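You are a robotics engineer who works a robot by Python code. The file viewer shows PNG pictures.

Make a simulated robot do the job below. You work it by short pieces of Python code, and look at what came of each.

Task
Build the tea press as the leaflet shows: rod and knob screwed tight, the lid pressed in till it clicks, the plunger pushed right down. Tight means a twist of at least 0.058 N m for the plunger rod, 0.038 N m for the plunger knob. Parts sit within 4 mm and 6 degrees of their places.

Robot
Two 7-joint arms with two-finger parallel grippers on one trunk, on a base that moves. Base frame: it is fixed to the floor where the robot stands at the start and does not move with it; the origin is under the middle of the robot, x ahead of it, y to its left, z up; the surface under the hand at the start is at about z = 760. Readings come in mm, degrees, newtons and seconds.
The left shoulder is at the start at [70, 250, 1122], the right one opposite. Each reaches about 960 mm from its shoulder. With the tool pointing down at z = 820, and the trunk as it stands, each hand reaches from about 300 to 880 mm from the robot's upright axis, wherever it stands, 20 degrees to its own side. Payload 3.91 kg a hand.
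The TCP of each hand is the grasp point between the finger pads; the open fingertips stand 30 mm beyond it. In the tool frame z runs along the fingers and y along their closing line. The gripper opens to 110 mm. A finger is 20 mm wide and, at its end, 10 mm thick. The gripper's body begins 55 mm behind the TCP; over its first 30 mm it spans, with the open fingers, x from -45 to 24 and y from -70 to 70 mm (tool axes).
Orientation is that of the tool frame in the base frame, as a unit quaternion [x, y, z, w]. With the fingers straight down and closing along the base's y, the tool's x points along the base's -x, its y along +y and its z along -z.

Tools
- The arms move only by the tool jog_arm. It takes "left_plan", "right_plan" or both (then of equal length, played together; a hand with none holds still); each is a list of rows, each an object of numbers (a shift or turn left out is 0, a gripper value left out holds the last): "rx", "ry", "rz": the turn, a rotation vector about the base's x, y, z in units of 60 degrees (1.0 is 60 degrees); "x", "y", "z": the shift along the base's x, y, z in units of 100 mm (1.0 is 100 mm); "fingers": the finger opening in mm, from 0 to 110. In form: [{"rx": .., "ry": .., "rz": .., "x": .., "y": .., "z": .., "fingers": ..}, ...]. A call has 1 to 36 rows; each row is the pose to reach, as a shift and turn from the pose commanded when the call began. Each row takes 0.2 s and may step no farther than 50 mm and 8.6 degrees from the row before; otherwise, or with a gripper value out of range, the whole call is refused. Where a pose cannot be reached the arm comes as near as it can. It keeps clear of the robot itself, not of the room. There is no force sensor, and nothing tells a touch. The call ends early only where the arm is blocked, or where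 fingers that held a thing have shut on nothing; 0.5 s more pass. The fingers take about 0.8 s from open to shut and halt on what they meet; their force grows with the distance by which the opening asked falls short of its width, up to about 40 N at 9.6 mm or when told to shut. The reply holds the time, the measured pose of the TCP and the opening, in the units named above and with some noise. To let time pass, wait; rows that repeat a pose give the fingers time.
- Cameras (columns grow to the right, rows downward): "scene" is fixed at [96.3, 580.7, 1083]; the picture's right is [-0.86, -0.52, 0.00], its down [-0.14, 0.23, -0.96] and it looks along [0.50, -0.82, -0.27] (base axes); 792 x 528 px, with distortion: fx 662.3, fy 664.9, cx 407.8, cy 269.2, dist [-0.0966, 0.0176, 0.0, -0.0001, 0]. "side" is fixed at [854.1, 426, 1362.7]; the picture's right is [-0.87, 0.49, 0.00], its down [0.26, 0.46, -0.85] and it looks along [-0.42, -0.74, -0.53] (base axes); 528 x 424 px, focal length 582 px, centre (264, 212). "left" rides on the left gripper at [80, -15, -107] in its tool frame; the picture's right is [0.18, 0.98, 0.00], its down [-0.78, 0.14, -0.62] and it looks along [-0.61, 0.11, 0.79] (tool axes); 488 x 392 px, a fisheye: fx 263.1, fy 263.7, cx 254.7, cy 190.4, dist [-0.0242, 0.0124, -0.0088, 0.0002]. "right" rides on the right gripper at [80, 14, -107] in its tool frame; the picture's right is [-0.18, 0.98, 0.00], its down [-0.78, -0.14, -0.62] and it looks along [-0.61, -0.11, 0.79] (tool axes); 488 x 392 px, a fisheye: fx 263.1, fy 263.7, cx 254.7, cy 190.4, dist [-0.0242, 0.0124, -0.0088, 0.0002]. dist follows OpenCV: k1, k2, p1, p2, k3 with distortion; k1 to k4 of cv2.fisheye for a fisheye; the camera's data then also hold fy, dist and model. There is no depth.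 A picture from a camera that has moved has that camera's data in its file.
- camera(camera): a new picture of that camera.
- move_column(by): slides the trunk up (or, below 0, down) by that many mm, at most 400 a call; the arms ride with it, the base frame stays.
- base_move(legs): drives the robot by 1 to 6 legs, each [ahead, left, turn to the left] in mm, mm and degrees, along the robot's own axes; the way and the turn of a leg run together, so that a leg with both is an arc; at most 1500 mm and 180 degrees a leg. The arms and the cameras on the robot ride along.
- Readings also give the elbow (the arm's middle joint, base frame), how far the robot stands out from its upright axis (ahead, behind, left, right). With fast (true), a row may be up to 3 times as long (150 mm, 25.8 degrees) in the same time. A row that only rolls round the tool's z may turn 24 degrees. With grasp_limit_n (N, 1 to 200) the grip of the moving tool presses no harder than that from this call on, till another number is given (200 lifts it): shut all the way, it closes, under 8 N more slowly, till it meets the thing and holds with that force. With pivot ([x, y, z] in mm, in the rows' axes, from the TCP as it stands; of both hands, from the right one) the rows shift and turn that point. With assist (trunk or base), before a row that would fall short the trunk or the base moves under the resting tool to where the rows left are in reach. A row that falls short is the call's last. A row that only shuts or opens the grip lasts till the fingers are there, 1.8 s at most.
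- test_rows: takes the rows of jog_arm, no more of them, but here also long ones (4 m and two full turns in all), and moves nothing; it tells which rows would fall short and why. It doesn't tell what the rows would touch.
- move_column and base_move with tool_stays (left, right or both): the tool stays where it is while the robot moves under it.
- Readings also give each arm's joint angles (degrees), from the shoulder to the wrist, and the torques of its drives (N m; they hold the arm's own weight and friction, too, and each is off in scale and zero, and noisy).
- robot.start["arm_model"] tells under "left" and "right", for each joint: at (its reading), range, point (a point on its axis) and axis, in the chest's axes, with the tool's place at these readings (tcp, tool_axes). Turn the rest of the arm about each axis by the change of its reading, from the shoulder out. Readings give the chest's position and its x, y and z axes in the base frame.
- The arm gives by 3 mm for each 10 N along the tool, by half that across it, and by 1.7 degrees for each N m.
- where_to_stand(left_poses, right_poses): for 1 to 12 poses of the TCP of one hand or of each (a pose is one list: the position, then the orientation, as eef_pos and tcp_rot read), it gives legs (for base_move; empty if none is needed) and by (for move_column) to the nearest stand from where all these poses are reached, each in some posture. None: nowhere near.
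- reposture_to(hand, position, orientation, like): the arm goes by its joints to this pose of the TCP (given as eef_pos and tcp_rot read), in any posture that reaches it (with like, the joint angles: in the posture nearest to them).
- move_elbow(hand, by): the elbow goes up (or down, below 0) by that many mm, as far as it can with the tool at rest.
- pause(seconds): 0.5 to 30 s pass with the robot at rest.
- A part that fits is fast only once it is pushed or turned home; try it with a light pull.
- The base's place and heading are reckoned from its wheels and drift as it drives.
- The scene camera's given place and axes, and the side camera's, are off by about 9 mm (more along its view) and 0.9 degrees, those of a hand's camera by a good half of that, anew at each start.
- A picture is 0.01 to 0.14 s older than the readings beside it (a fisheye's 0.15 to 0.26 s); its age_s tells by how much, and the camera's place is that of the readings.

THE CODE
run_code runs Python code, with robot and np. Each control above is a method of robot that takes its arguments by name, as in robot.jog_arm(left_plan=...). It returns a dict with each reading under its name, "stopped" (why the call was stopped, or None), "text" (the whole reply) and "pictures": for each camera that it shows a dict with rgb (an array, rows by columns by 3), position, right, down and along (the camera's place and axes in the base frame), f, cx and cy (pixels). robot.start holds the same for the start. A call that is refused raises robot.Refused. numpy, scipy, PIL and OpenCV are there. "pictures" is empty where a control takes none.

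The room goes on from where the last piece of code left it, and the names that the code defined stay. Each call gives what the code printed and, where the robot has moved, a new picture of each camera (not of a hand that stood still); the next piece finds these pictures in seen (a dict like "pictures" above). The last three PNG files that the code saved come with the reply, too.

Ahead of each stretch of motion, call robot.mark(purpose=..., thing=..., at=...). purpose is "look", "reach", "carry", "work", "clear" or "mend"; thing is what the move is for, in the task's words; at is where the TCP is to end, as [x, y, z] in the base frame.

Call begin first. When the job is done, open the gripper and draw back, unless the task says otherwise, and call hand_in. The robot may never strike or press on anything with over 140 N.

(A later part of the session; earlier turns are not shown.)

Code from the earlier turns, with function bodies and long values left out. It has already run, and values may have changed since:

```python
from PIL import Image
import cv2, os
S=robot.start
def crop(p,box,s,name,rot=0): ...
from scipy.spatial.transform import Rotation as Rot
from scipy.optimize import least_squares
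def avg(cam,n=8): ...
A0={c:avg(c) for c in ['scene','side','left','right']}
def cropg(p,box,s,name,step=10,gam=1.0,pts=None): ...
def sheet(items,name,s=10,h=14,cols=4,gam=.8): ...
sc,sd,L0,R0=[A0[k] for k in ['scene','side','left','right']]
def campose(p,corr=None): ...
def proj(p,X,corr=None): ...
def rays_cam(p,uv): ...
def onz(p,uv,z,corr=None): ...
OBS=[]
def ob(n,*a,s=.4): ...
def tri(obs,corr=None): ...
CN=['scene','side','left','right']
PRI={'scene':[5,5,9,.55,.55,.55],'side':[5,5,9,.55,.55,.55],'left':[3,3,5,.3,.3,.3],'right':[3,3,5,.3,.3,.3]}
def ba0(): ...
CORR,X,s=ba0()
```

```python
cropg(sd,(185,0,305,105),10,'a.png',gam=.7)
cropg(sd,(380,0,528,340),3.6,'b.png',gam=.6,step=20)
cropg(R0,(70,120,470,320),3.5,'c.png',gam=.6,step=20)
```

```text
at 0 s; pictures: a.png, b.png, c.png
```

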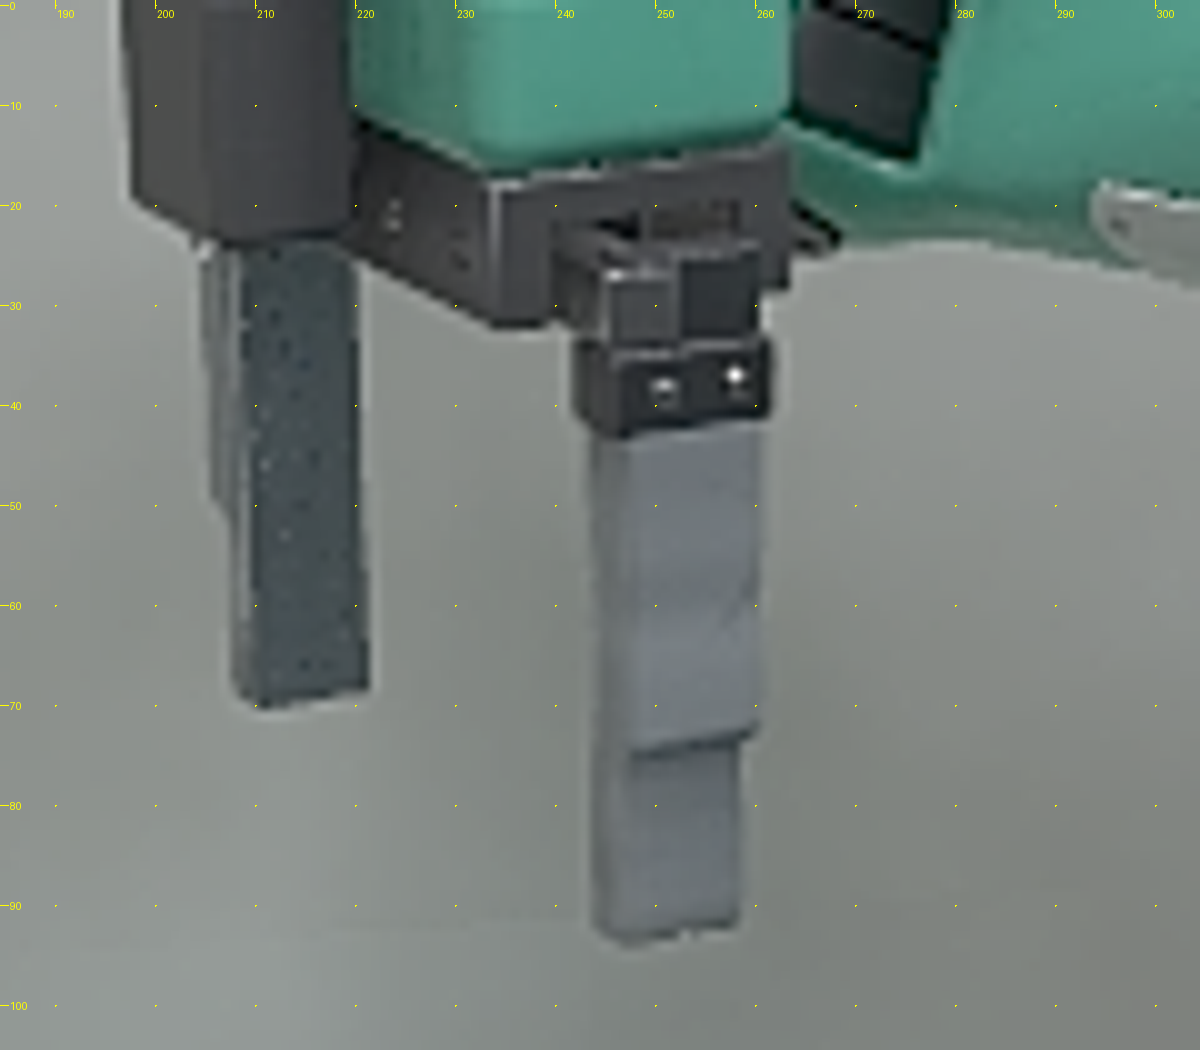

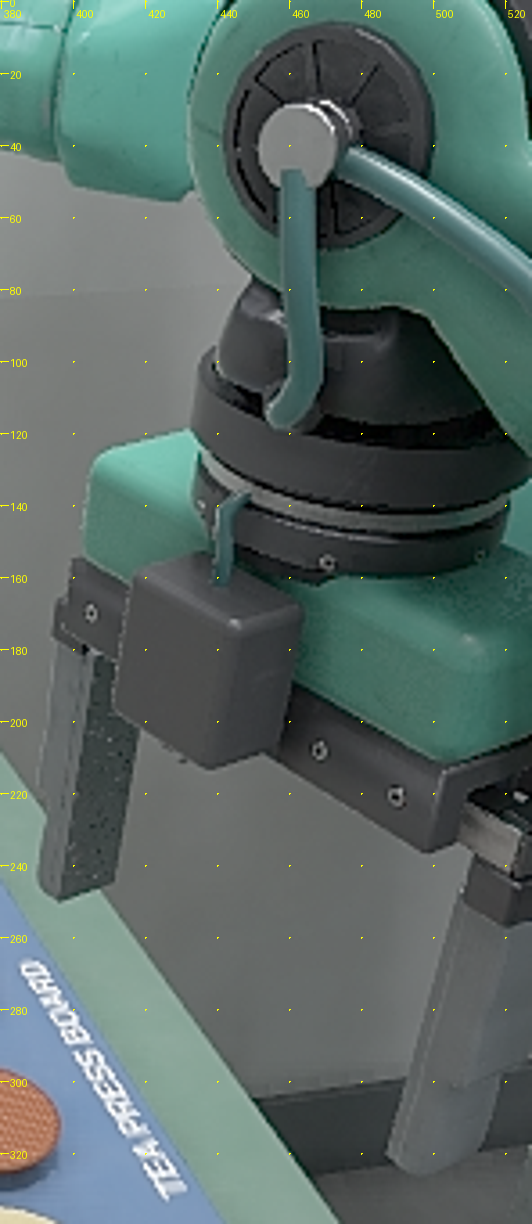

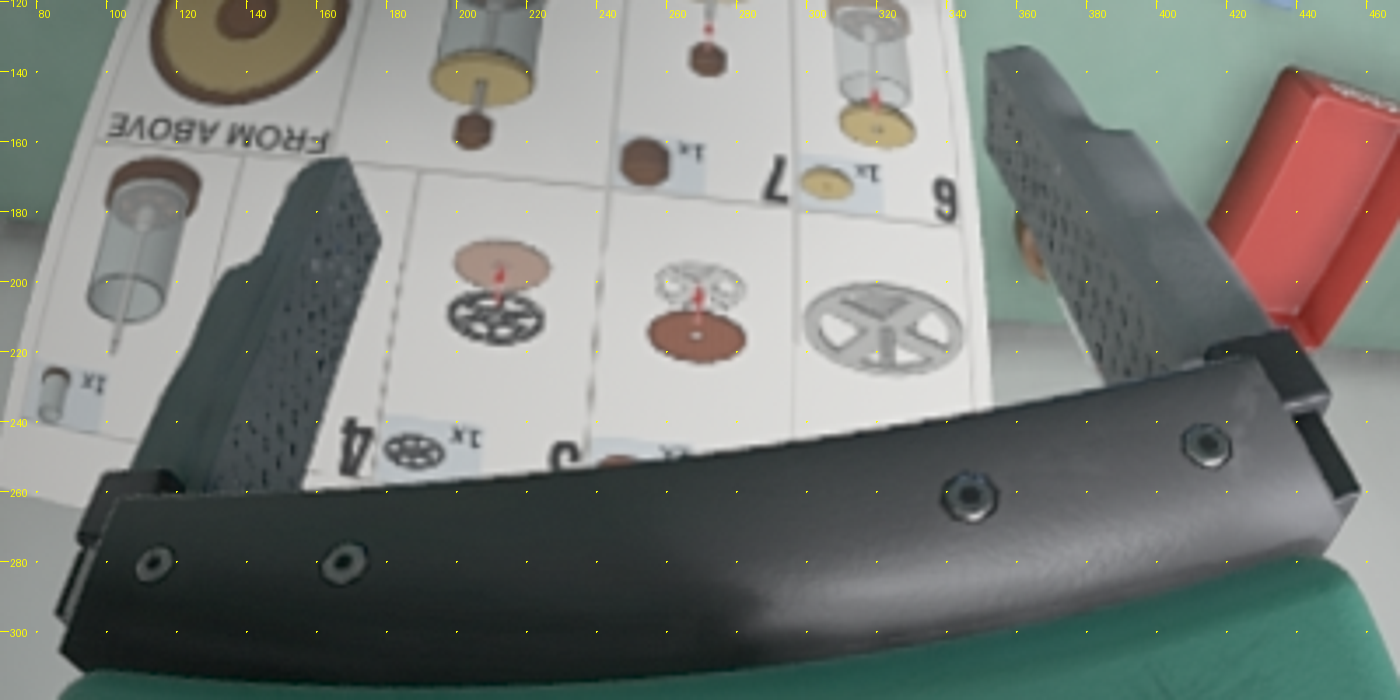

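```python
cropg(sd,(0,0,300,424),3,'a.png',gam=.7,step=20)
cropg(sc,(0,100,460,420),3,'b.png',gam=.7,step=20)
cropg(L0,(0,60,488,300),3,'c.png',gam=.6,step=20)
```

```text
at 0 s; pictures: a.png, b.png, c.png
```

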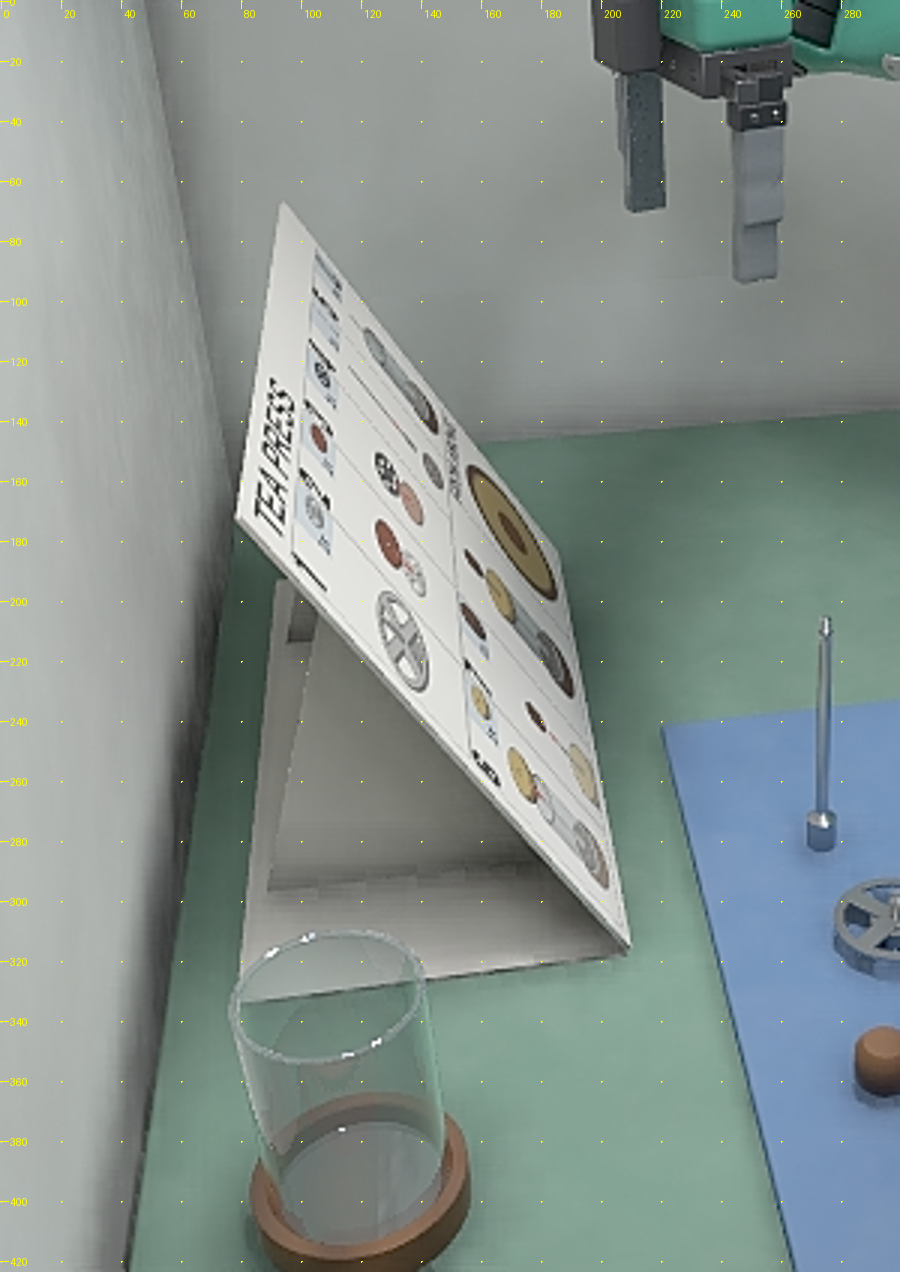

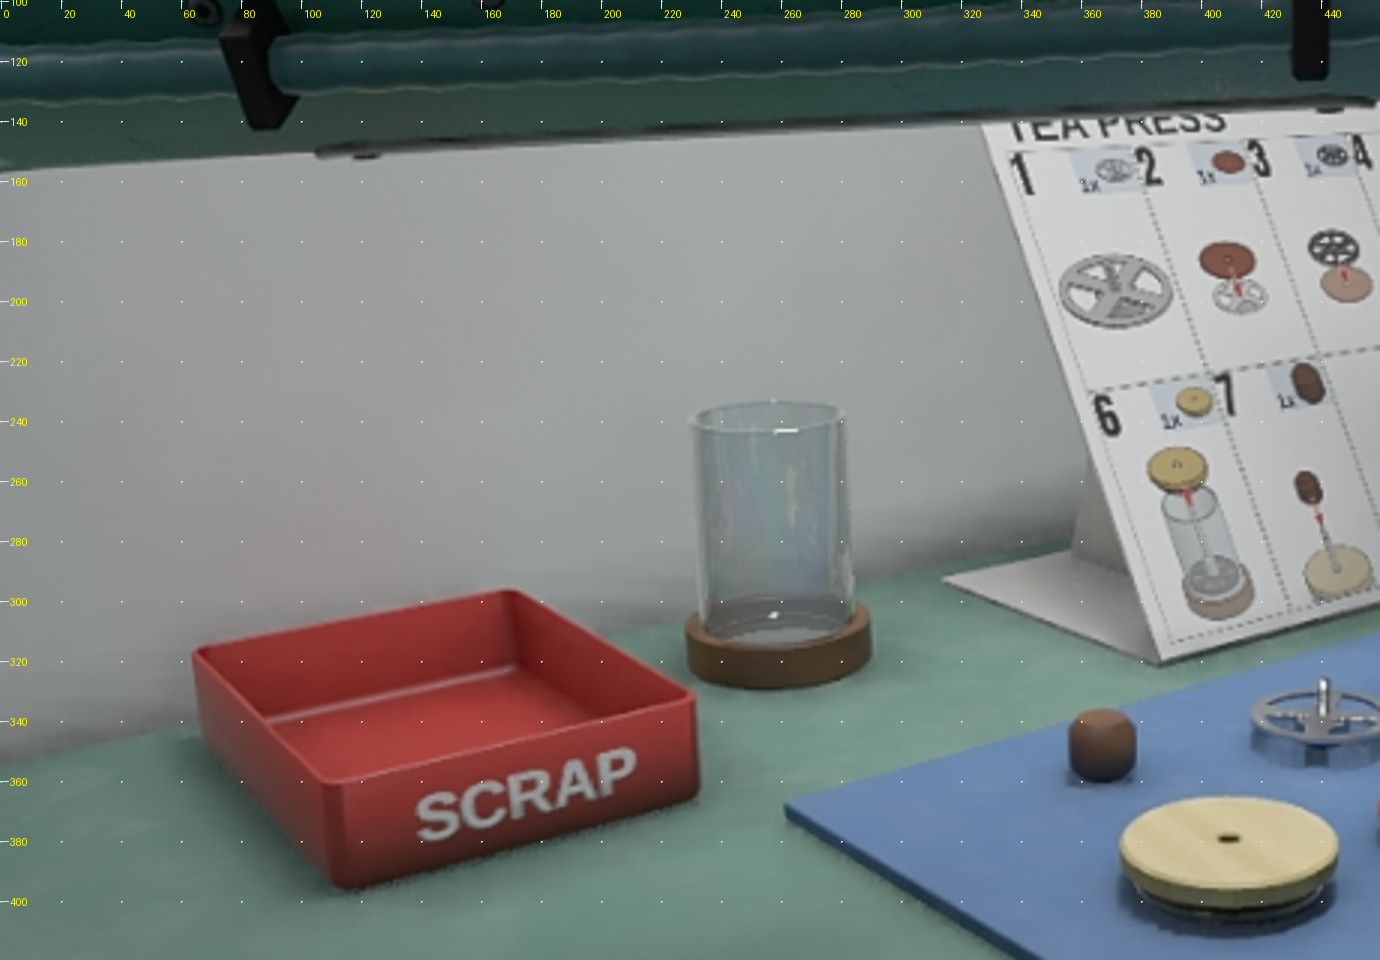

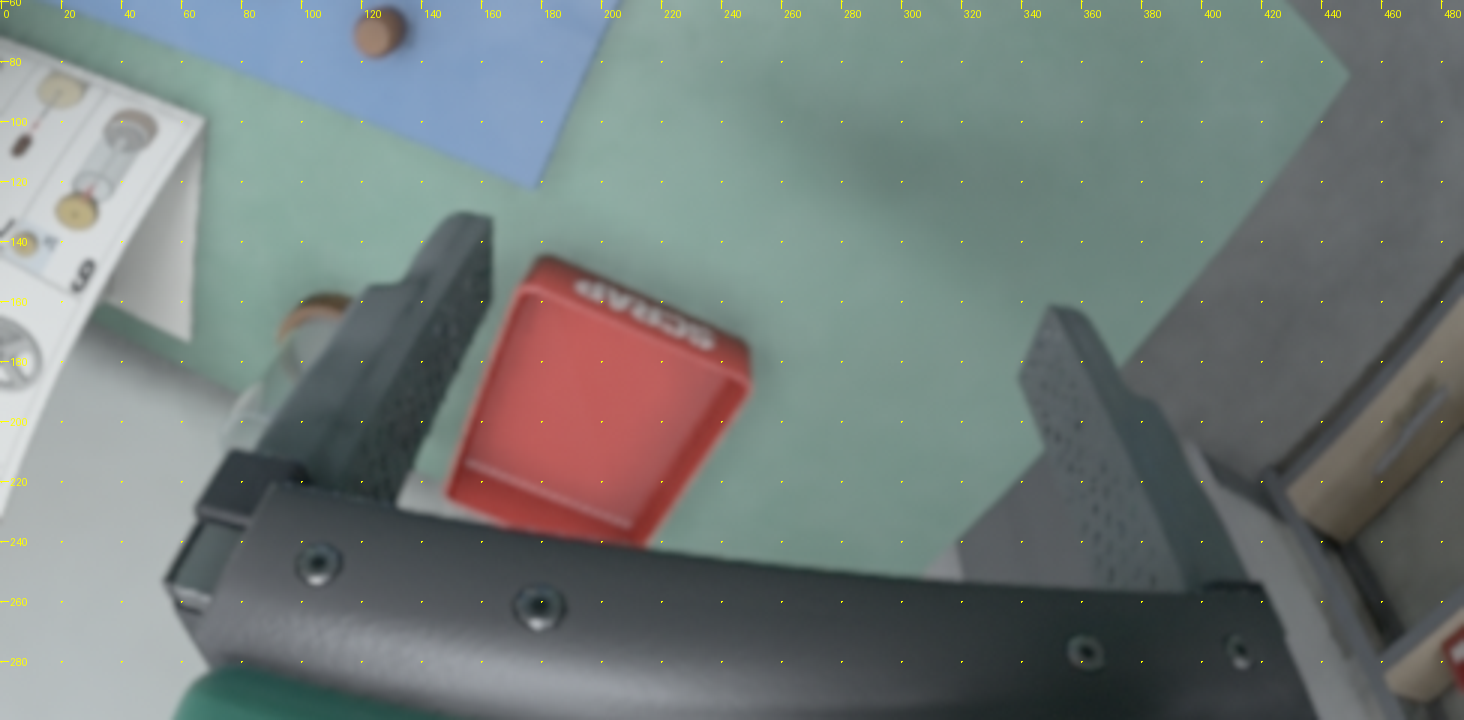

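```python
ZT=764.7
print('wall',onz(sd,[(42,420),(57,320),(73,215)],ZT),onz(sc,[(0,354),(200,311),(300,291)],ZT))
print('leaf base corner',onz(sc,(313.5,293),ZT),onz(sd,(79,333.5),ZT))
print('leaf TR',tri([(sd,(94,66.5)),(R0,(67,259))]))
TR=tri([(sd,(94,66.5)),(R0,(67,259))]); print('leaf TL',onz(sd,(78,171),TR[2]))
print('bin',tri([(sc,(231,331)),(L0,(174,154))]),tri([(sc,(108,361)),(L0,(250,186))]))
def tool(r,h): return np.array(r[h+'_eef_pos'],float),Rot.from_quat(r[h+'_tcp_rot']).as_matrix()
for h,hp in (('right',R0),('left',L0)):
    t,R=tool(S,h)
    C=np.array([[10,-55,30],[-10,-55,30],[10,55,30],[-10,55,30],[10,65,30],[-10,65,30]])
    print(h,proj(sd,t+C@R.T).round(1).tolist(),proj(hp,t+C@R.T).round(1).tolist())
    p=S['pictures'][h]; print((p['position']-t)@R,R.T@np.stack([p['right'],p['down'],p['along']],1))
    print([ (q['pictures'][h]['position'].tolist(),q['pictures'][h]['along'].tolist()) for q in hp['rd'][:4]])
import inspect
print([m for m in dir(robot) if not m.startswith('_')])
```

```text
wall [[ 851.03 -121.08  764.7 ]
 [ 793.13 -295.38  764.7 ]
 [ 697.95 -580.41  764.7 ]] [[ 945.35  185.39  764.7 ]
 [ 860.54  -80.8   764.7 ]
 [ 800.   -245.87  764.7 ]]
leaf base corner [[ 773.29 -248.62  764.7 ]] [[ 771.82 -250.62  764.7 ]]
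leaf TR [ 603.79 -632.87 1028.82]
leaf TL [[ 734.08 -237.7  1028.82]]
bin [660.42  46.71 809.57] [706.08 183.53 807.62]
right [[221.3, 69.7], [209.8, 71.8], [255.0, 91.4], [242.7, 93.8], [258.4, 93.6], [246.0, 96.1]] [[166.7, 160.7], [177.2, 185.6], [343.8, 131.8], [343.8, 160.0], [359.3, 130.0], [358.4, 158.0]]
[  81.63   14.7  -107.47] [[-0.18 -0.77 -0.61]
 [ 0.98 -0.14 -0.11]
 [-0.   -0.62  0.79]]
[([393.3, -315.8, 1209.1], [0.6039, -0.1095, -0.7895]), ([393.3, -315.8, 1209.1], [0.6039, -0.1095, -0.7895]), ([393.3, -315.8, 1209.1], [0.6039, -0.1095, -0.7895]), ([393.3, -315.8, 1209.1], [0.6039, -0.1095, -0.7895])]
left [[411.6, 247.7], [395.6, 253.6], [501.8, 315.0], [484.7, 323.1], [511.5, 322.2], [494.3, 330.7]] [[163.7, 126.4], [163.6, 155.1], [341.8, 155.1], [331.4, 180.5], [355.4, 158.1], [344.5, 182.7]]
[  81.02  -14.9  -107.54] [[ 0.18 -0.77 -0.61]
 [ 0.98  0.14  0.11]
 [-0.   -0.62  0.79]]
[([426.0, 137.6, 1177.5], [0.605, 0.1099, -0.7886]), ([426.0, 137.6, 1177.5], [0.605, 0.1099, -0.7886]), ([426.0, 137.6, 1177.5], [0.605, 0.1099, -0.7886]), ([426.0, 137.6, 1177.5], [0.605, 0.1099, -0.7886])]
['Refused', 'start']
at 0 s; pictures: none, as the robot has not moved
```

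```python
RD=Rot.from_quat([0,1,0,0])
def yaw(a): return Rot.from_euler('z',a,degrees=True)*RD
CMD={h:[np.array(S[h+'_eef_pos'],float),RD,110.] for h in ('left','right')}
LOG=[S]
def mkrows(h,poses):
    p0,R0_,f0=CMD[h]; rows=[]; prev=np.zeros(3)
    for p,R,f in poses:
        rv=(R*R0_.inv()).as_rotvec(); a=np.linalg.norm(rv)
        if a>1e-6:
            c=[rv/a*(a+2*np.pi*k) for k in (-2,-1,0,1)]; rv=min(c,key=lambda v:np.linalg.norm(v-prev))
        prev=rv; d=(np.array(p)-p0)/100; q=np.degrees(rv)/60
        row=dict(x=float(d[0]),y=float(d[1]),z=float(d[2]),rx=float(q[0]),ry=float(q[1]),rz=float(q[2]))
        if f is not None: row['fingers']=float(f)
        rows.append(row)
    return rows
def path(h,wps,v=40,w=8.0,blend=40,acc=14,vend=None,n=None,start=None):
    # wps: (pos, Rot or None, fingers or None[, speed of the leg]); rounded corners, eased ends
    st=CMD[h] if start is None else start
    Ps=[np.array(st[0],float)];Rs=[st[1]];Fs=[st[2]];Vs=[]
    for q in wps:
        Ps.append(np.array(q[0],float));Rs.append(q[1] if q[1] is not None else Rs[-1]);Fs.append(q[2] if q[2] is not None else Fs[-1]);Vs.append(q[3] if len(q)>3 else v)
    Z=np.array([np.r_[p,np.degrees((R*Rs[0].inv()).as_rotvec()),f] for p,R,f in zip(Ps,Rs,Fs)])
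    pts=[Z[0]];vs=[Vs[0]];cur=Z[0];T=np.linspace(0,1,201)[1:,None]
    for i in range(1,len(Z)):
        if i<len(Z)-1:
            l0=np.linalg.norm(Z[i,:3]-Z[i-1,:3])+1e-6;l1=np.linalg.norm(Z[i+1,:3]-Z[i,:3])+1e-6
            a=Z[i]+(Z[i-1]-Z[i])*min(.5,blend/l0);b=Z[i]+(Z[i+1]-Z[i])*min(.5,blend/l1)
            pts+=list(cur+(a-cur)*T);vs+=[Vs[i-1]]*200
            pts+=list((1-T)**2*a+2*T*(1-T)*Z[i]+T**2*b);vs+=list(np.linspace(Vs[i-1],Vs[i],200));cur=b
        else: pts+=list(cur+(Z[i]-cur)*T);vs+=[Vs[i-1]]*200
    pts=np.array(pts);vs=np.array(vs,float);d=np.diff(pts,axis=0)
    ds=np.maximum(np.linalg.norm(d[:,:3],axis=1),np.linalg.norm(d[:,3:6],axis=1)*vs[1:]/w)+1e-7
    vv=vs.copy();vv[0]=0;vv[-1]=0 if vend is None else vend
    for i in range(1,len(vv)): vv[i]=min(vv[i],np.sqrt(vv[i-1]**2+2*acc*ds[i-1]))
    for i in range(len(vv)-2,-1,-1): vv[i]=min(vv[i],np.sqrt(vv[i+1]**2+2*acc*ds[i]))
    t=np.r_[0,np.cumsum(2*ds/(vv[1:]+vv[:-1]))]
    N=max(1,int(np.ceil(t[-1]))) if n is None else n
    out=[];chf=len(set(Fs))>1
    for tt in np.linspace(0,t[-1],N+1)[1:]:
        z=np.array([np.interp(tt,t,pts[:,k]) for k in range(7)])
        out.append((z[:3],Rot.from_rotvec(np.radians(z[3:6]))*Rs[0],z[6] if chf else None))
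    return out
def play(left=None,right=None,**kw):
    a={}
    for h,ps in (('left',left),('right',right)):
        if ps: a[h+'_plan']=mkrows(h,ps)
    r=robot.jog_arm(**a,**kw)
    for h,ps in (('left',left),('right',right)):
        if ps:
            fs=[q[2] for q in ps if q[2] is not None]
            CMD[h]=[np.array(ps[-1][0],float),ps[-1][1],fs[-1] if fs else CMD[h][2]]
            e=np.degrees((Rot.from_quat(r[h+'_tcp_rot'])*CMD[h][1].inv()).as_rotvec())
            print(h,len(ps),'rows t',r['time'],'cmd',CMD[h][0],'is',r[h+'_eef_pos'],'roterr',e,'w',r[h+'_gripper_width'],'\n  q',r[h+'_joint angles'],'tau',r[h+'_joint torques'],'elbow',r[h+'_elbow'])
    r['cmd']={h:list(CMD[h]) for h in CMD}
    if r['stopped']: print('STOPPED',r['stopped'],r['text'])
    LOG.append(r); return r
def test(left=None,right=None):
    a={}
    for h,ps in (('left',left),('right',right)):
        if ps: a[h+'_plan']=mkrows(h,ps)
    r=robot.test_rows(**a); print(r['text']); return r
test(right=[((377,-68,870),yaw(-75),85),((377,-68,804),yaw(-75),85),((471,-130,806),yaw(-75),85),((348,-158,804),yaw(-75),85),((466,-212,960),yaw(20),85),((471,-130,900),yaw(20),85),((757,-101,1050),yaw(-18),85),((757,-101,910),yaw(-18),85),((431,16,805),yaw(-18),85)])
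pp=path('right',[((377,-68,930),yaw(-75),85),((377,-68,865),None,None)])
for q in pp: print(q[0],np.degrees((q[1]*RD.inv()).as_rotvec()),q[2])
```

```text
every row is in reach
[ 472.78 -325.88 1098.28] [ 0.    0.   -1.32] 109.55972257200366
[ 467.63 -312.01 1089.23] [ 0.    0.   -5.28] 108.23908874430234
[ 459.06 -288.92 1074.16] [  0.     0.   -11.88] 106.03976061372137
[ 448.95 -261.72 1056.42] [  0.     0.   -19.65] 103.44978426008271
[ 438.85 -234.53 1038.67] [  0.     0.   -27.42] 100.85980790644405
[ 428.75 -207.33 1020.92] [  0.     0.   -35.19] 98.26983155280537
[ 418.65 -180.14 1003.18] [  0.     0.   -42.96] 95.67985519916671
[ 408.55 -152.94  985.43] [  0.     0.   -50.73] 93.08987884552806
[ 398.45 -125.75  967.69] [  0.    0.  -58.5] 90.49990249188937
[388.35 -98.55 949.92] [  0.     0.   -66.27] 87.9099261601655
[379.21 -73.95 923.36] [  0.    0.  -73.3] 85.5662882902286
[377.   -68.   891.41] [  0.   0. -75.] 85.0
[377.  -68.  871.6] [  0.   0. -75.] 85.0
[377. -68. 865.] [  0.   0. -75.] 85.0
at 0 s; pictures: scene, side
```

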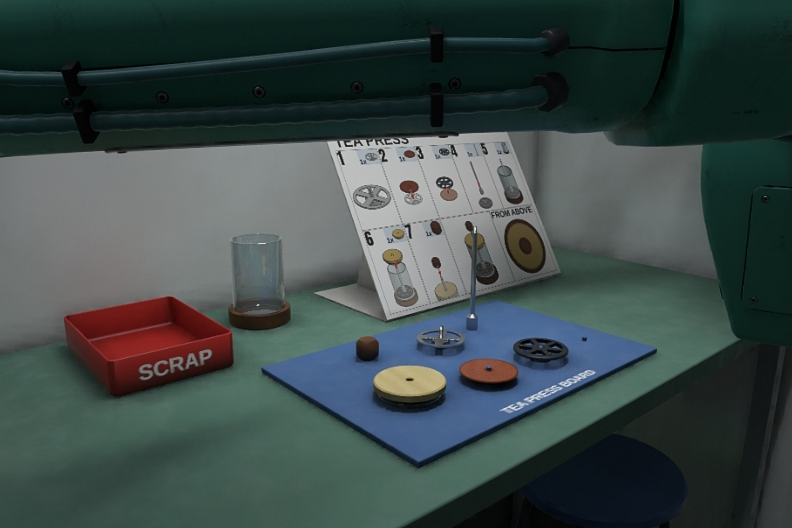

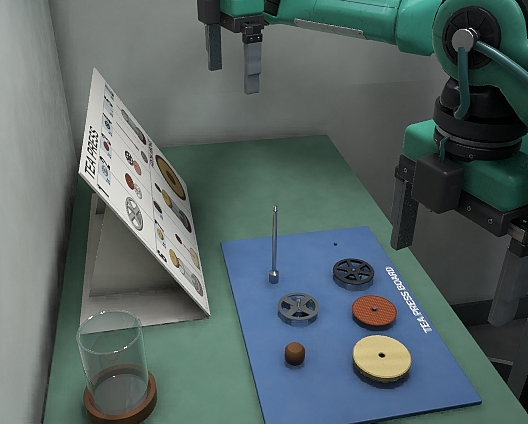

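```python
robot.mark(purpose='reach',thing='mesh disc',at=[377,-68,804])
r=play(right=pp)
def snap(cams=('scene','side','right'),n=8):
    o={}
    for c in cams:
        o[c]=avg(c,n); o[c]['name']=c; o[c]['r']=LOG[-1]; o[c].pop('rd')
    return o
A1=snap()
print(r['text'])
t,R=tool(r,'right');p=A1['right']; print((p['position']-t)@R,R.T@np.stack([p['right'],p['down'],p['along']],1),p['age_s'])
cropg(A1['right'],(0,0,488,290),3,'a.png',gam=.75,step=20)
```

```text
right 14 rows t 3.9 cmd [377. -68. 865.] is [375.5, -68.6, 867.4] roterr [-0.16 -0.02 -0.05] w 84.5 
  q [82.6, 30.2, -93.6, 130.8, -99.9, 88.9, -4.0] tau [19.83, -1.74, 6.99, 0.92, 0.19, 0.08, -0.07] elbow [423.0, -432.9, 1071.1]
time: 3.9
left_eef_pos: [507.1, 153.4, 1069.9]
left_tcp_rot: [0.0, 1.0, 0.0, -0.001]
left_gripper_width: 110.0
left_joint angles: [85.3, 36.0, -61.2, 111.6, 96.2, -115.6, 76.0]
left_joint torques: [15.5, -4.65, 10.42, 0.58, 0.26, -0.06, -0.33]
left_elbow: [401.3, 472.4, 1101.4]
right_eef_pos: [375.5, -68.6, 867.4]
right_tcp_rot: [0.609, 0.793, -0.001, 0.001]
right_gripper_width: 84.5
right_joint angles: [82.6, 30.2, -93.6, 130.8, -99.9, 88.9, -4.0]
right_joint torques: [19.83, -1.74, 6.99, 0.92, 0.19, 0.08, -0.07]
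right_elbow: [423.0, -432.9, 1071.1]
right joints allow a turn about the tool's z of: [180.0, -170.0]
trunk travel left (down, up): [-557.0, 383.0]
robot x, y, heading: [-2.9, 0.6, -0.1]
stands out: [556.0, 290.0, 553.0, 501.0]
chest position: [4.4, 1.3, 1118.5]
chest axes: [[1.0, 0.0, -0.0039], [0.0, 1.0, -0.0002], [0.0039, 0.0002, 1.0]]
[  81.56   15.51 -107.33] [[-0.18 -0.78 -0.61]
 [ 0.98 -0.14 -0.11]
 [-0.   -0.62  0.79]] 0.23
at 4 s; pictures: scene, right, side, a.png
```

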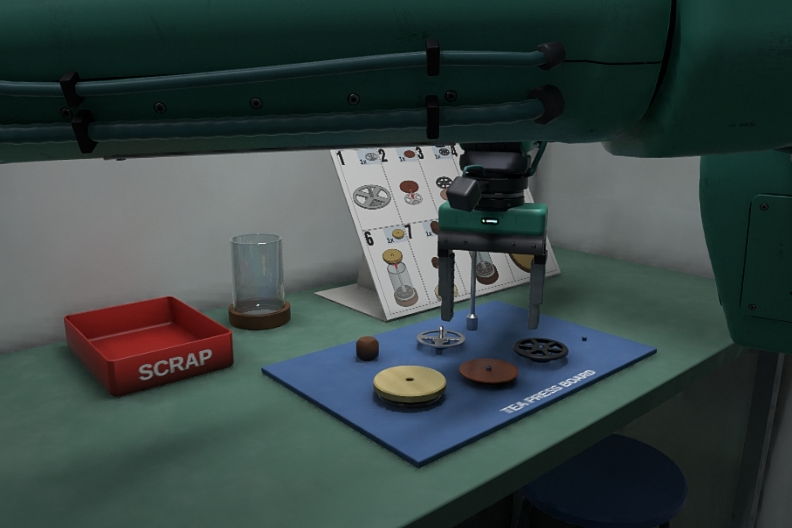

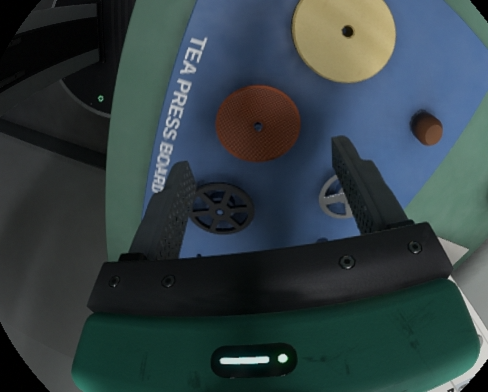

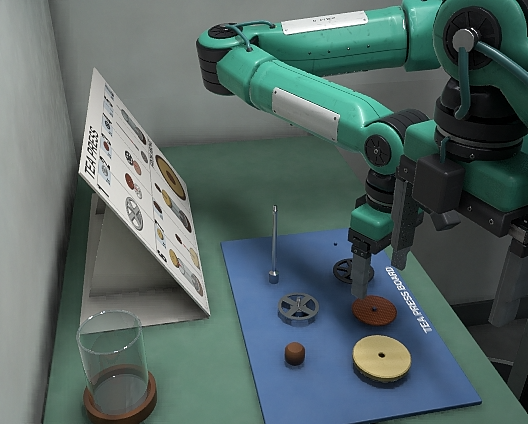

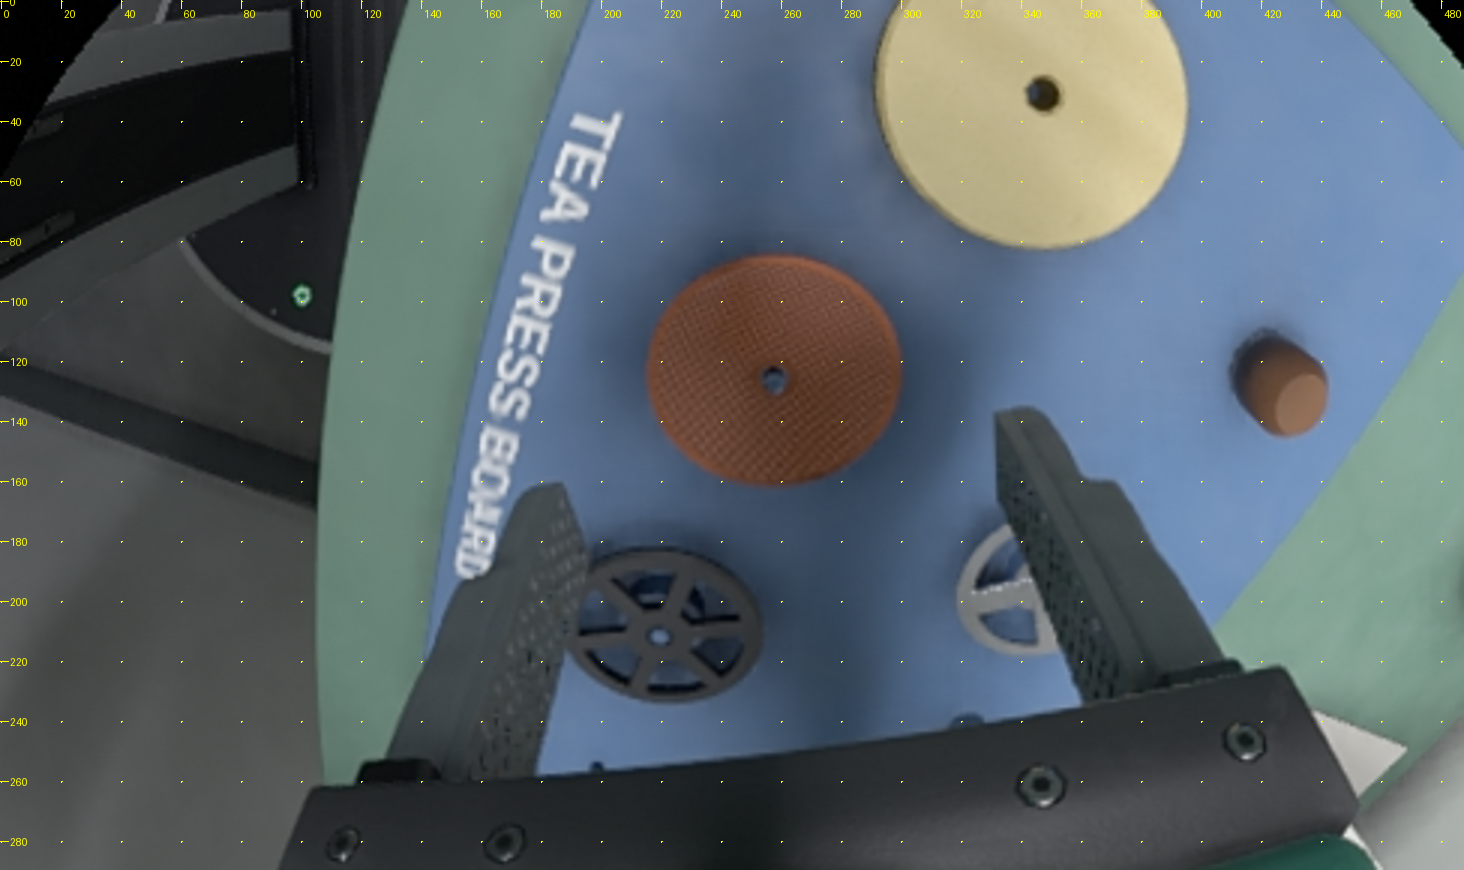

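```python
R1=A1['right']
cropg(R1,(170,75,370,245),7,'a.png',gam=.6)
sheet([(R1,(187,163)),(R1,(196,186)),(R1,(333,138)),(R1,(332,165)),(R0,(167,166)),(R0,(177,188)),(R0,(353,137)),(R0,(352,162)),(A1['scene'],(447,316)),(A1['scene'],(533,324)),(A1['side'],(358,294)),(R1,(347,31)),(R1,(433,134)),(R1,(464,249)),(R1,(199,255)),(sd,(403,245))],'b.png',gam=.6)
cropg(A1['scene'],(425,135,565,340),5,'c.png',gam=.6)
```

```text
at 4 s; pictures: a.png, b.png, c.png
```

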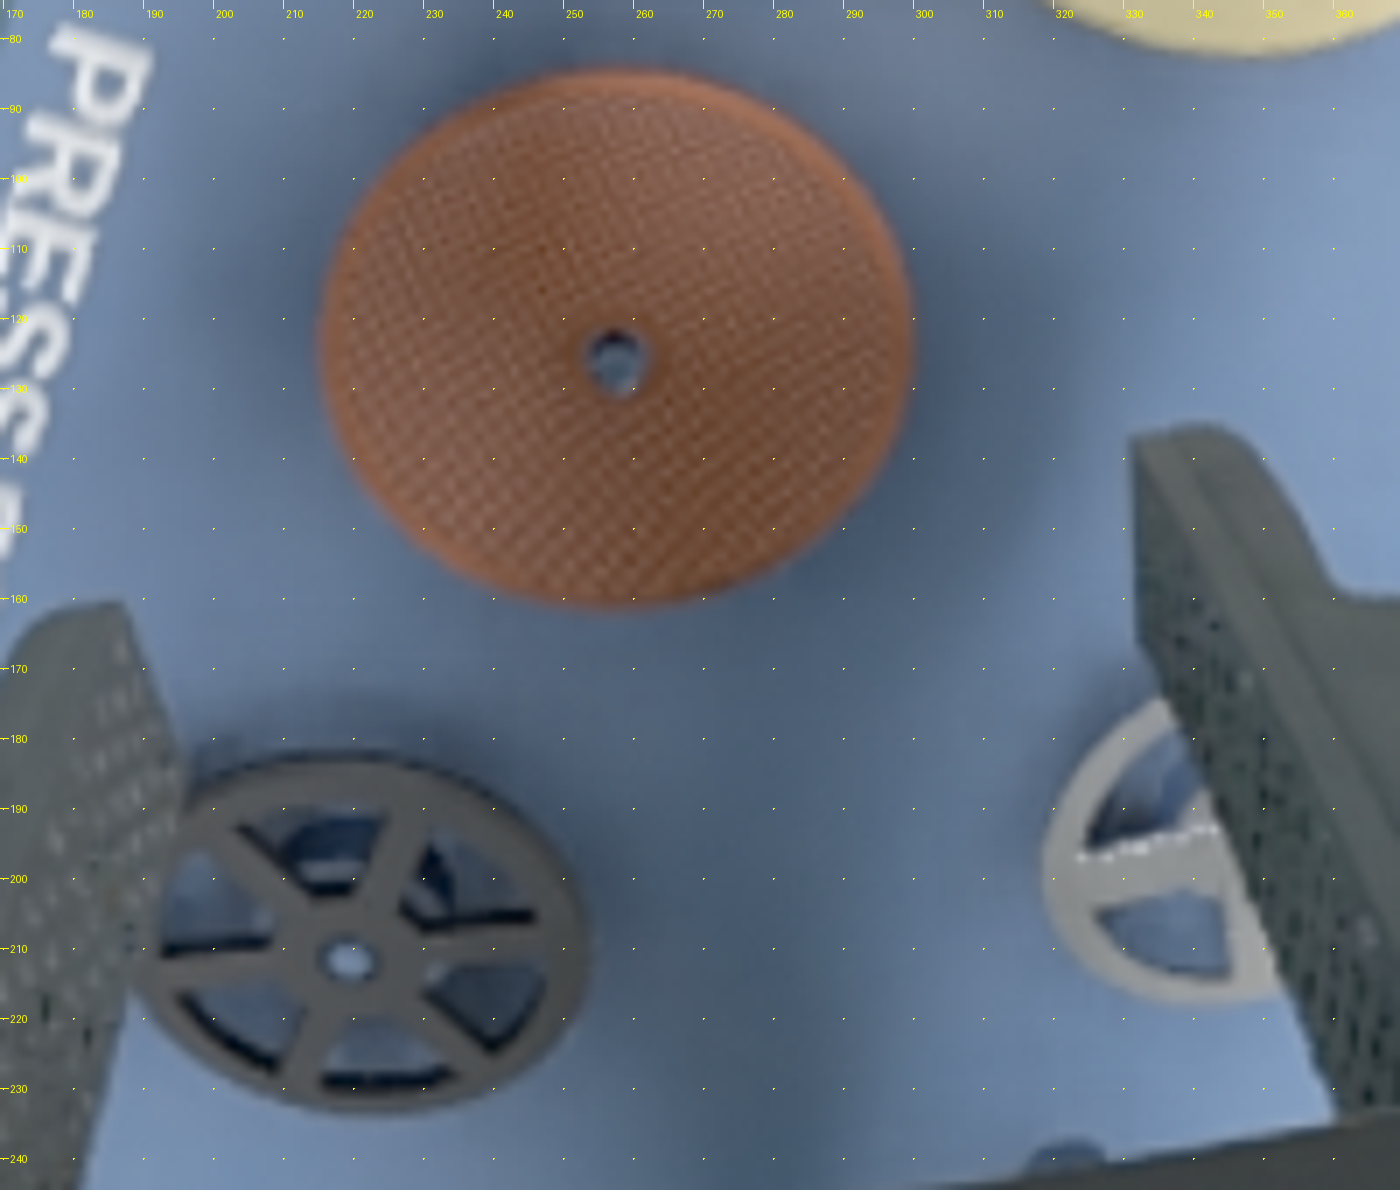

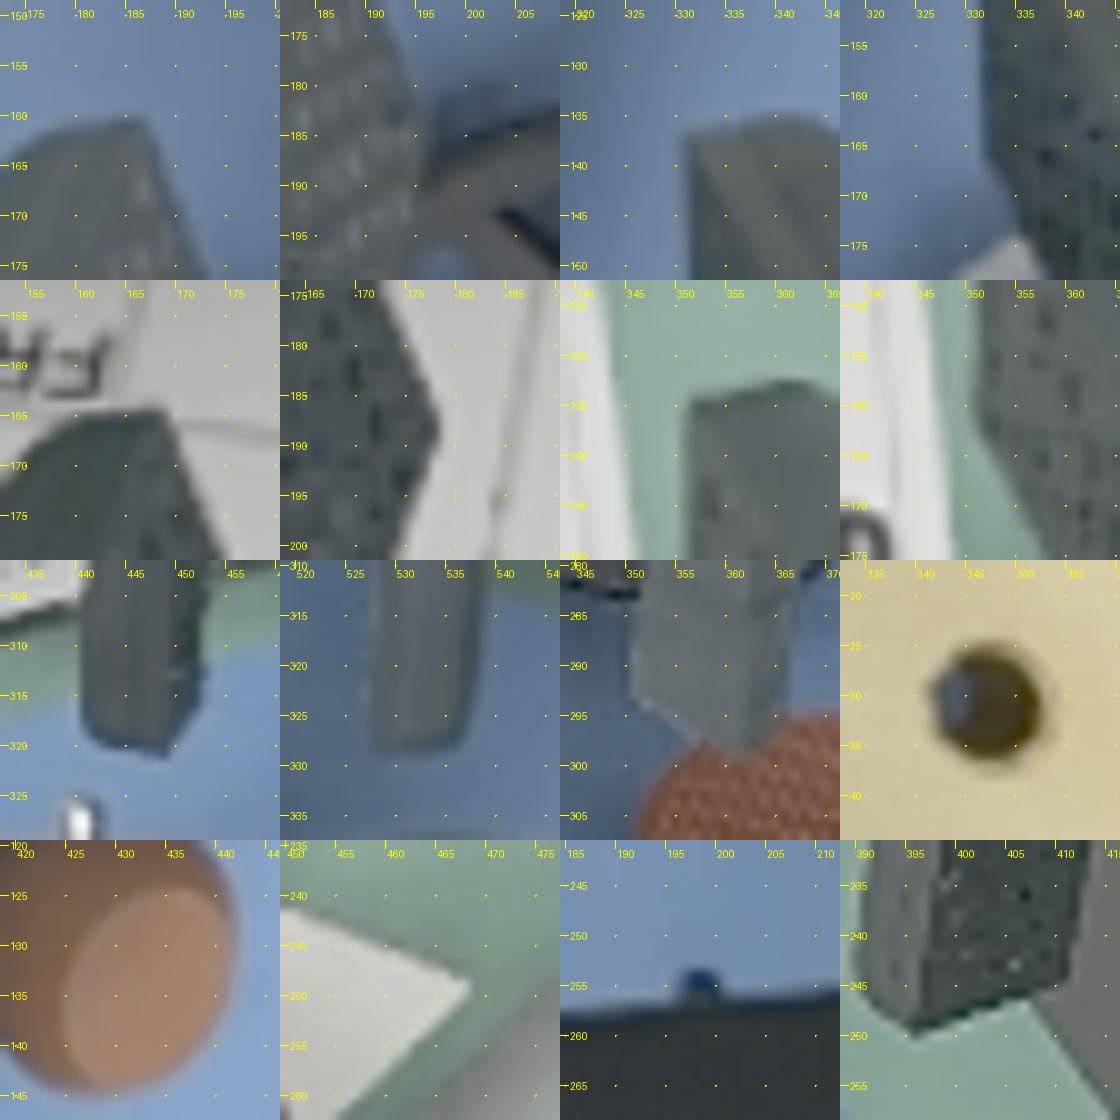

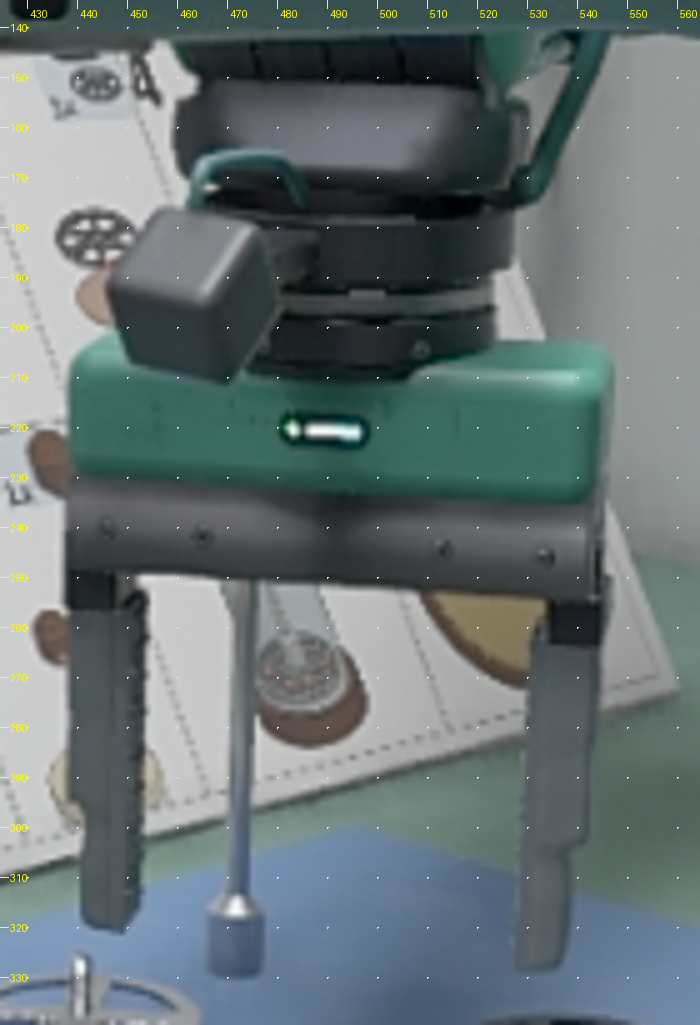

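```python
from scipy.ndimage import map_coordinates, gaussian_filter1d
for k in A0: A0[k]['r']=S
def orth(R): u,_,vt=np.linalg.svd(R); return u@vt
def mounts():
    M={}
    for h in ('left','right'):
        ts=[];Rs=[]
        for r in LOG:
            if h in r.get('pictures',{}):
                t,R=tool(r,h);p=r['pictures'][h]; ts.append((p['position']-t)@R);Rs.append(R.T@np.stack([p['right'],p['down'],p['along']],1))
        M[h]=(np.mean(ts,0),orth(np.mean(Rs,0)),np.array(ts))
    return M
MT=mounts()
def toolpose(p):
    campose(p); t,R=MT[p['name']][:2]; Rt=p['R0']@R.T
    return np.array(p['position'])-Rt@t,Rt
# general fit: V holds the unknowns, TERMS the residual functions
V={k:CORR[k].copy() for k in CN}; V.update({n:X[n].copy() for n in X}); CORR=V
V['fing']=np.array([10.,0,30]); V['screw']=np.array([16.,46,25,-63])
TERMS={}
def term(key,f,*vs): TERMS[key]=(f,vs)
for k in CN: term('pri'+k,lambda V,k=k:V[k]/PRI[k],k)
term('flat',lambda V:np.array([(V[k][2]-V['A'][2])/.1 for k in 'BCD']+[(V['lfL'][2]-V['lfR'][2])/.2]),'A','B','C','D','lfL','lfR')
term('fing',lambda V:(V['fing']-[10,0,30])/[.7,.5,1],'fing')
IDS={}
def pid(p): return IDS.setdefault(id(p),p['name']+str(len(IDS)))
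def pt(n,p,uv,s=.4): term(f'pt {n} {pid(p)}',lambda V:(proj(p,V[n],V)[0]-uv)/s,n,p['name'])
for n,p,uv,s_ in OBS: pt(n,p,uv,s_)
def fcorner(p,hp,sx,sy,uv,s=.5):
    t,R=toolpose(hp); w=hp['r'][hp['name']+'_gripper_width']; k='w'+pid(hp)
    if k not in V: V[k]=np.zeros(1); term(k,lambda V:V[k]/.3,k)
    term(f'fc {sx}{sy} {pid(hp)} {pid(p)}',lambda V:(proj(p,t+R@[sx*V['fing'][0],sy*((w+V[k][0])/2+V['fing'][1]),V['fing'][2]],V)[0]-uv)/s,'fing',k,p['name'])
def screws(p,hp,uvs,s=.3):
    t,R=toolpose(hp)
    def f(V):
        x,a,b,z=V['screw']; return ((proj(p,t+np.array([[x,-a,z],[x,-b,z],[x,b,z],[x,a,z]])@R.T,V)-uvs)/s).ravel()
    term(f'scr {pid(hp)} {pid(p)}',f,'screw',p['name'])
def solve(free=None,show=2.5):
    ks=[k for k in V if (free is None or k in free) and any(k in vs for f,vs in TERMS.values())]
    T={k:v for k,v in TERMS.items() if set(v[1])&set(ks)}
    off=np.r_[0,np.cumsum([len(V[k]) for k in ks])]; ix={k:off[i] for i,k in enumerate(ks)}
    def un(x): W=dict(V); W.update({k:x[off[i]:off[i+1]].copy() for i,k in enumerate(ks)}); return W
    def F(x): W=un(x); return np.concatenate([np.ravel(f(W)) for f,_ in T.values()])
    def J(x):
        W=un(x); B=[]
        for f,vs in T.values():
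            r0=np.ravel(f(W)); j=np.zeros((len(r0),len(x)))
            for k in set(vs):
                if k in ix:
                    for i in range(len(W[k])):
                        W[k][i]+=1e-4; j[:,ix[k]+i]=(np.ravel(f(W))-r0)/1e-4; W[k][i]-=1e-4
            B.append(j)
        return np.vstack(B)
    s=least_squares(F,np.concatenate([V[k] for k in ks]).astype(float),J,loss='soft_l1',f_scale=1.5,x_scale='jac',max_nfev=60)
    V.update(un(s.x)); sd_=np.sqrt(np.diag(np.linalg.pinv(s.jac.T@s.jac)))
    global SD; SD={k:sd_[off[i]:off[i+1]] for i,k in enumerate(ks)}
    print('cost',round(s.cost,1),'n',len(s.fun)-len(s.x))
    for k,(f,_) in T.items():
        r=np.ravel(f(V))
        if (np.abs(r).max() if len(r)<=8 else r.std()*2)>show: print('  big',k,r if len(r)<=8 else r.std())
def rep(*ks):
    for k in ks: print(k,V[k],'+-',SD.get(k))
pt('lid',R1,(347.3,31.1),.3); pt('knob',R1,(433.4,134.4)); pt('meshpin',R1,(257.5,127.0)); pt('spirpin',R1,(219.3,211.7)); pt('lfL',R1,(469,249.2))
fcorner(R1,R1,1,-1,(187.2,160.2)); fcorner(R1,R1,1,1,(330.7,136.9)); fcorner(R1,R1,-1,1,(331.7,166.2),.8)
fcorner(R0,R0,1,-1,(168.7,164.3)); fcorner(R0,R0,-1,-1,(178.8,188.2)); fcorner(R0,R0,1,1,(351.1,134.5)); fcorner(R0,R0,-1,1,(350.8,161.8),.8)
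fcorner(A1['scene'],R1,1,1,(449.3,321.4)); fcorner(A1['scene'],R1,1,-1,(527.3,328.5)); fcorner(A1['scene'],R1,-1,1,(452.6,315.8),.7)
fcorner(sd,R0,1,-1,(221.5,68.7)); fcorner(sd,R0,-1,-1,(210,70.6),.7)
fcorner(sd,L0,1,-1,(411.3,244.6)); fcorner(sd,L0,-1,-1,(396,250.3))
fcorner(L0,L0,1,-1,(163.7,131.5),.8); fcorner(L0,L0,-1,-1,(163.8,159.5),1); fcorner(L0,L0,1,1,(349.3,160.7),.8); fcorner(L0,L0,-1,1,(338.5,185),.8)
screws(R0,R0,[(113.5,280.3),(167.7,280.4),(346.7,261.3),(414.3,246.7)])
screws(L0,L0,[(105.3,247.3),(179,261.7),(361.3,276.7),(413,276.3)],.4)
screws(A1['scene'],R1,[(533.7,245.7),(513.3,244.4),(465.2,241.9),(446.1,240.6)])
solve(); rep(*V.keys()); print(MT['right'][2],MT['left'][2],toolpose(R1)[0])
```

```text
cost 323.7 n 108
  big pt lfL right4 [-145.16  -54.45]
scene [-1.05  3.87  7.73  1.12  0.45 -0.23] +- [1.17 1.5  1.79 0.09 0.09 0.07]
side [ 4.43  0.7   1.77  0.58  0.06 -0.33] +- [1.4  1.34 1.43 0.07 0.09 0.08]
left [-1.33 -1.55  5.25 -0.1  -0.11  0.02] +- [0.21 0.7  0.98 0.11 0.1  0.08]
right [-3.74 -1.82  3.15  0.21  0.03  0.25] +- [0.17 0.7  0.98 0.09 0.08 0.06]
A [620.01  38.89 768.86] +- [0.75 0.78 1.19]
B [355.72 124.58 768.87] +- [0.47 0.64 1.19]
C [ 226.91 -271.24  768.86] +- [0.73 1.14 1.19]
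D [ 491.07 -357.83  768.88] +- [0.61 0.76 1.19]
cross [ 470.31 -132.43  780.2 ] +- [0.57 0.82 1.34]
knob [528.64 -50.42 793.98] +- [0.44 0.42 1.2 ]
lfL [ 589.48 -191.29  766.78] +- [0.58 0.64 1.28]
lfR [ 459.88 -589.36  766.75] +- [0.92 1.18 1.29]
lid [430.59  13.54 787.75] +- [0.24 0.3  1.16]
meshpin [375.87 -69.85 784.55] +- [0.28 0.41 1.21]
pin [ 317.49 -250.65  774.08] +- [0.62 1.16 1.33]
rodtop [ 465.49 -214.32  912.3 ] +- [0.4  0.48 1.19]
spirpin [ 346.68 -160.06  784.92] +- [0.38 0.8  1.28]
stud [ 470.6  -132.01  796.37] +- [0.54 0.87 1.32]
fing [ 9.64  0.77 29.3 ] +- [0.14 0.22 1.05]
screw [ 23.68  45.9   25.19 -64.52] +- [0.43 0.24 0.14 1.12]
wright4 [0.07] +- [0.27]
wright1 [-0.1] +- [0.27]
wleft2 [0.13] +- [0.29]
[[  81.63   14.7  -107.47]] [[  81.02  -14.9  -107.54]] [376.38 -68.27 867.12]
at 4 s; pictures: none, as the robot has not moved
```

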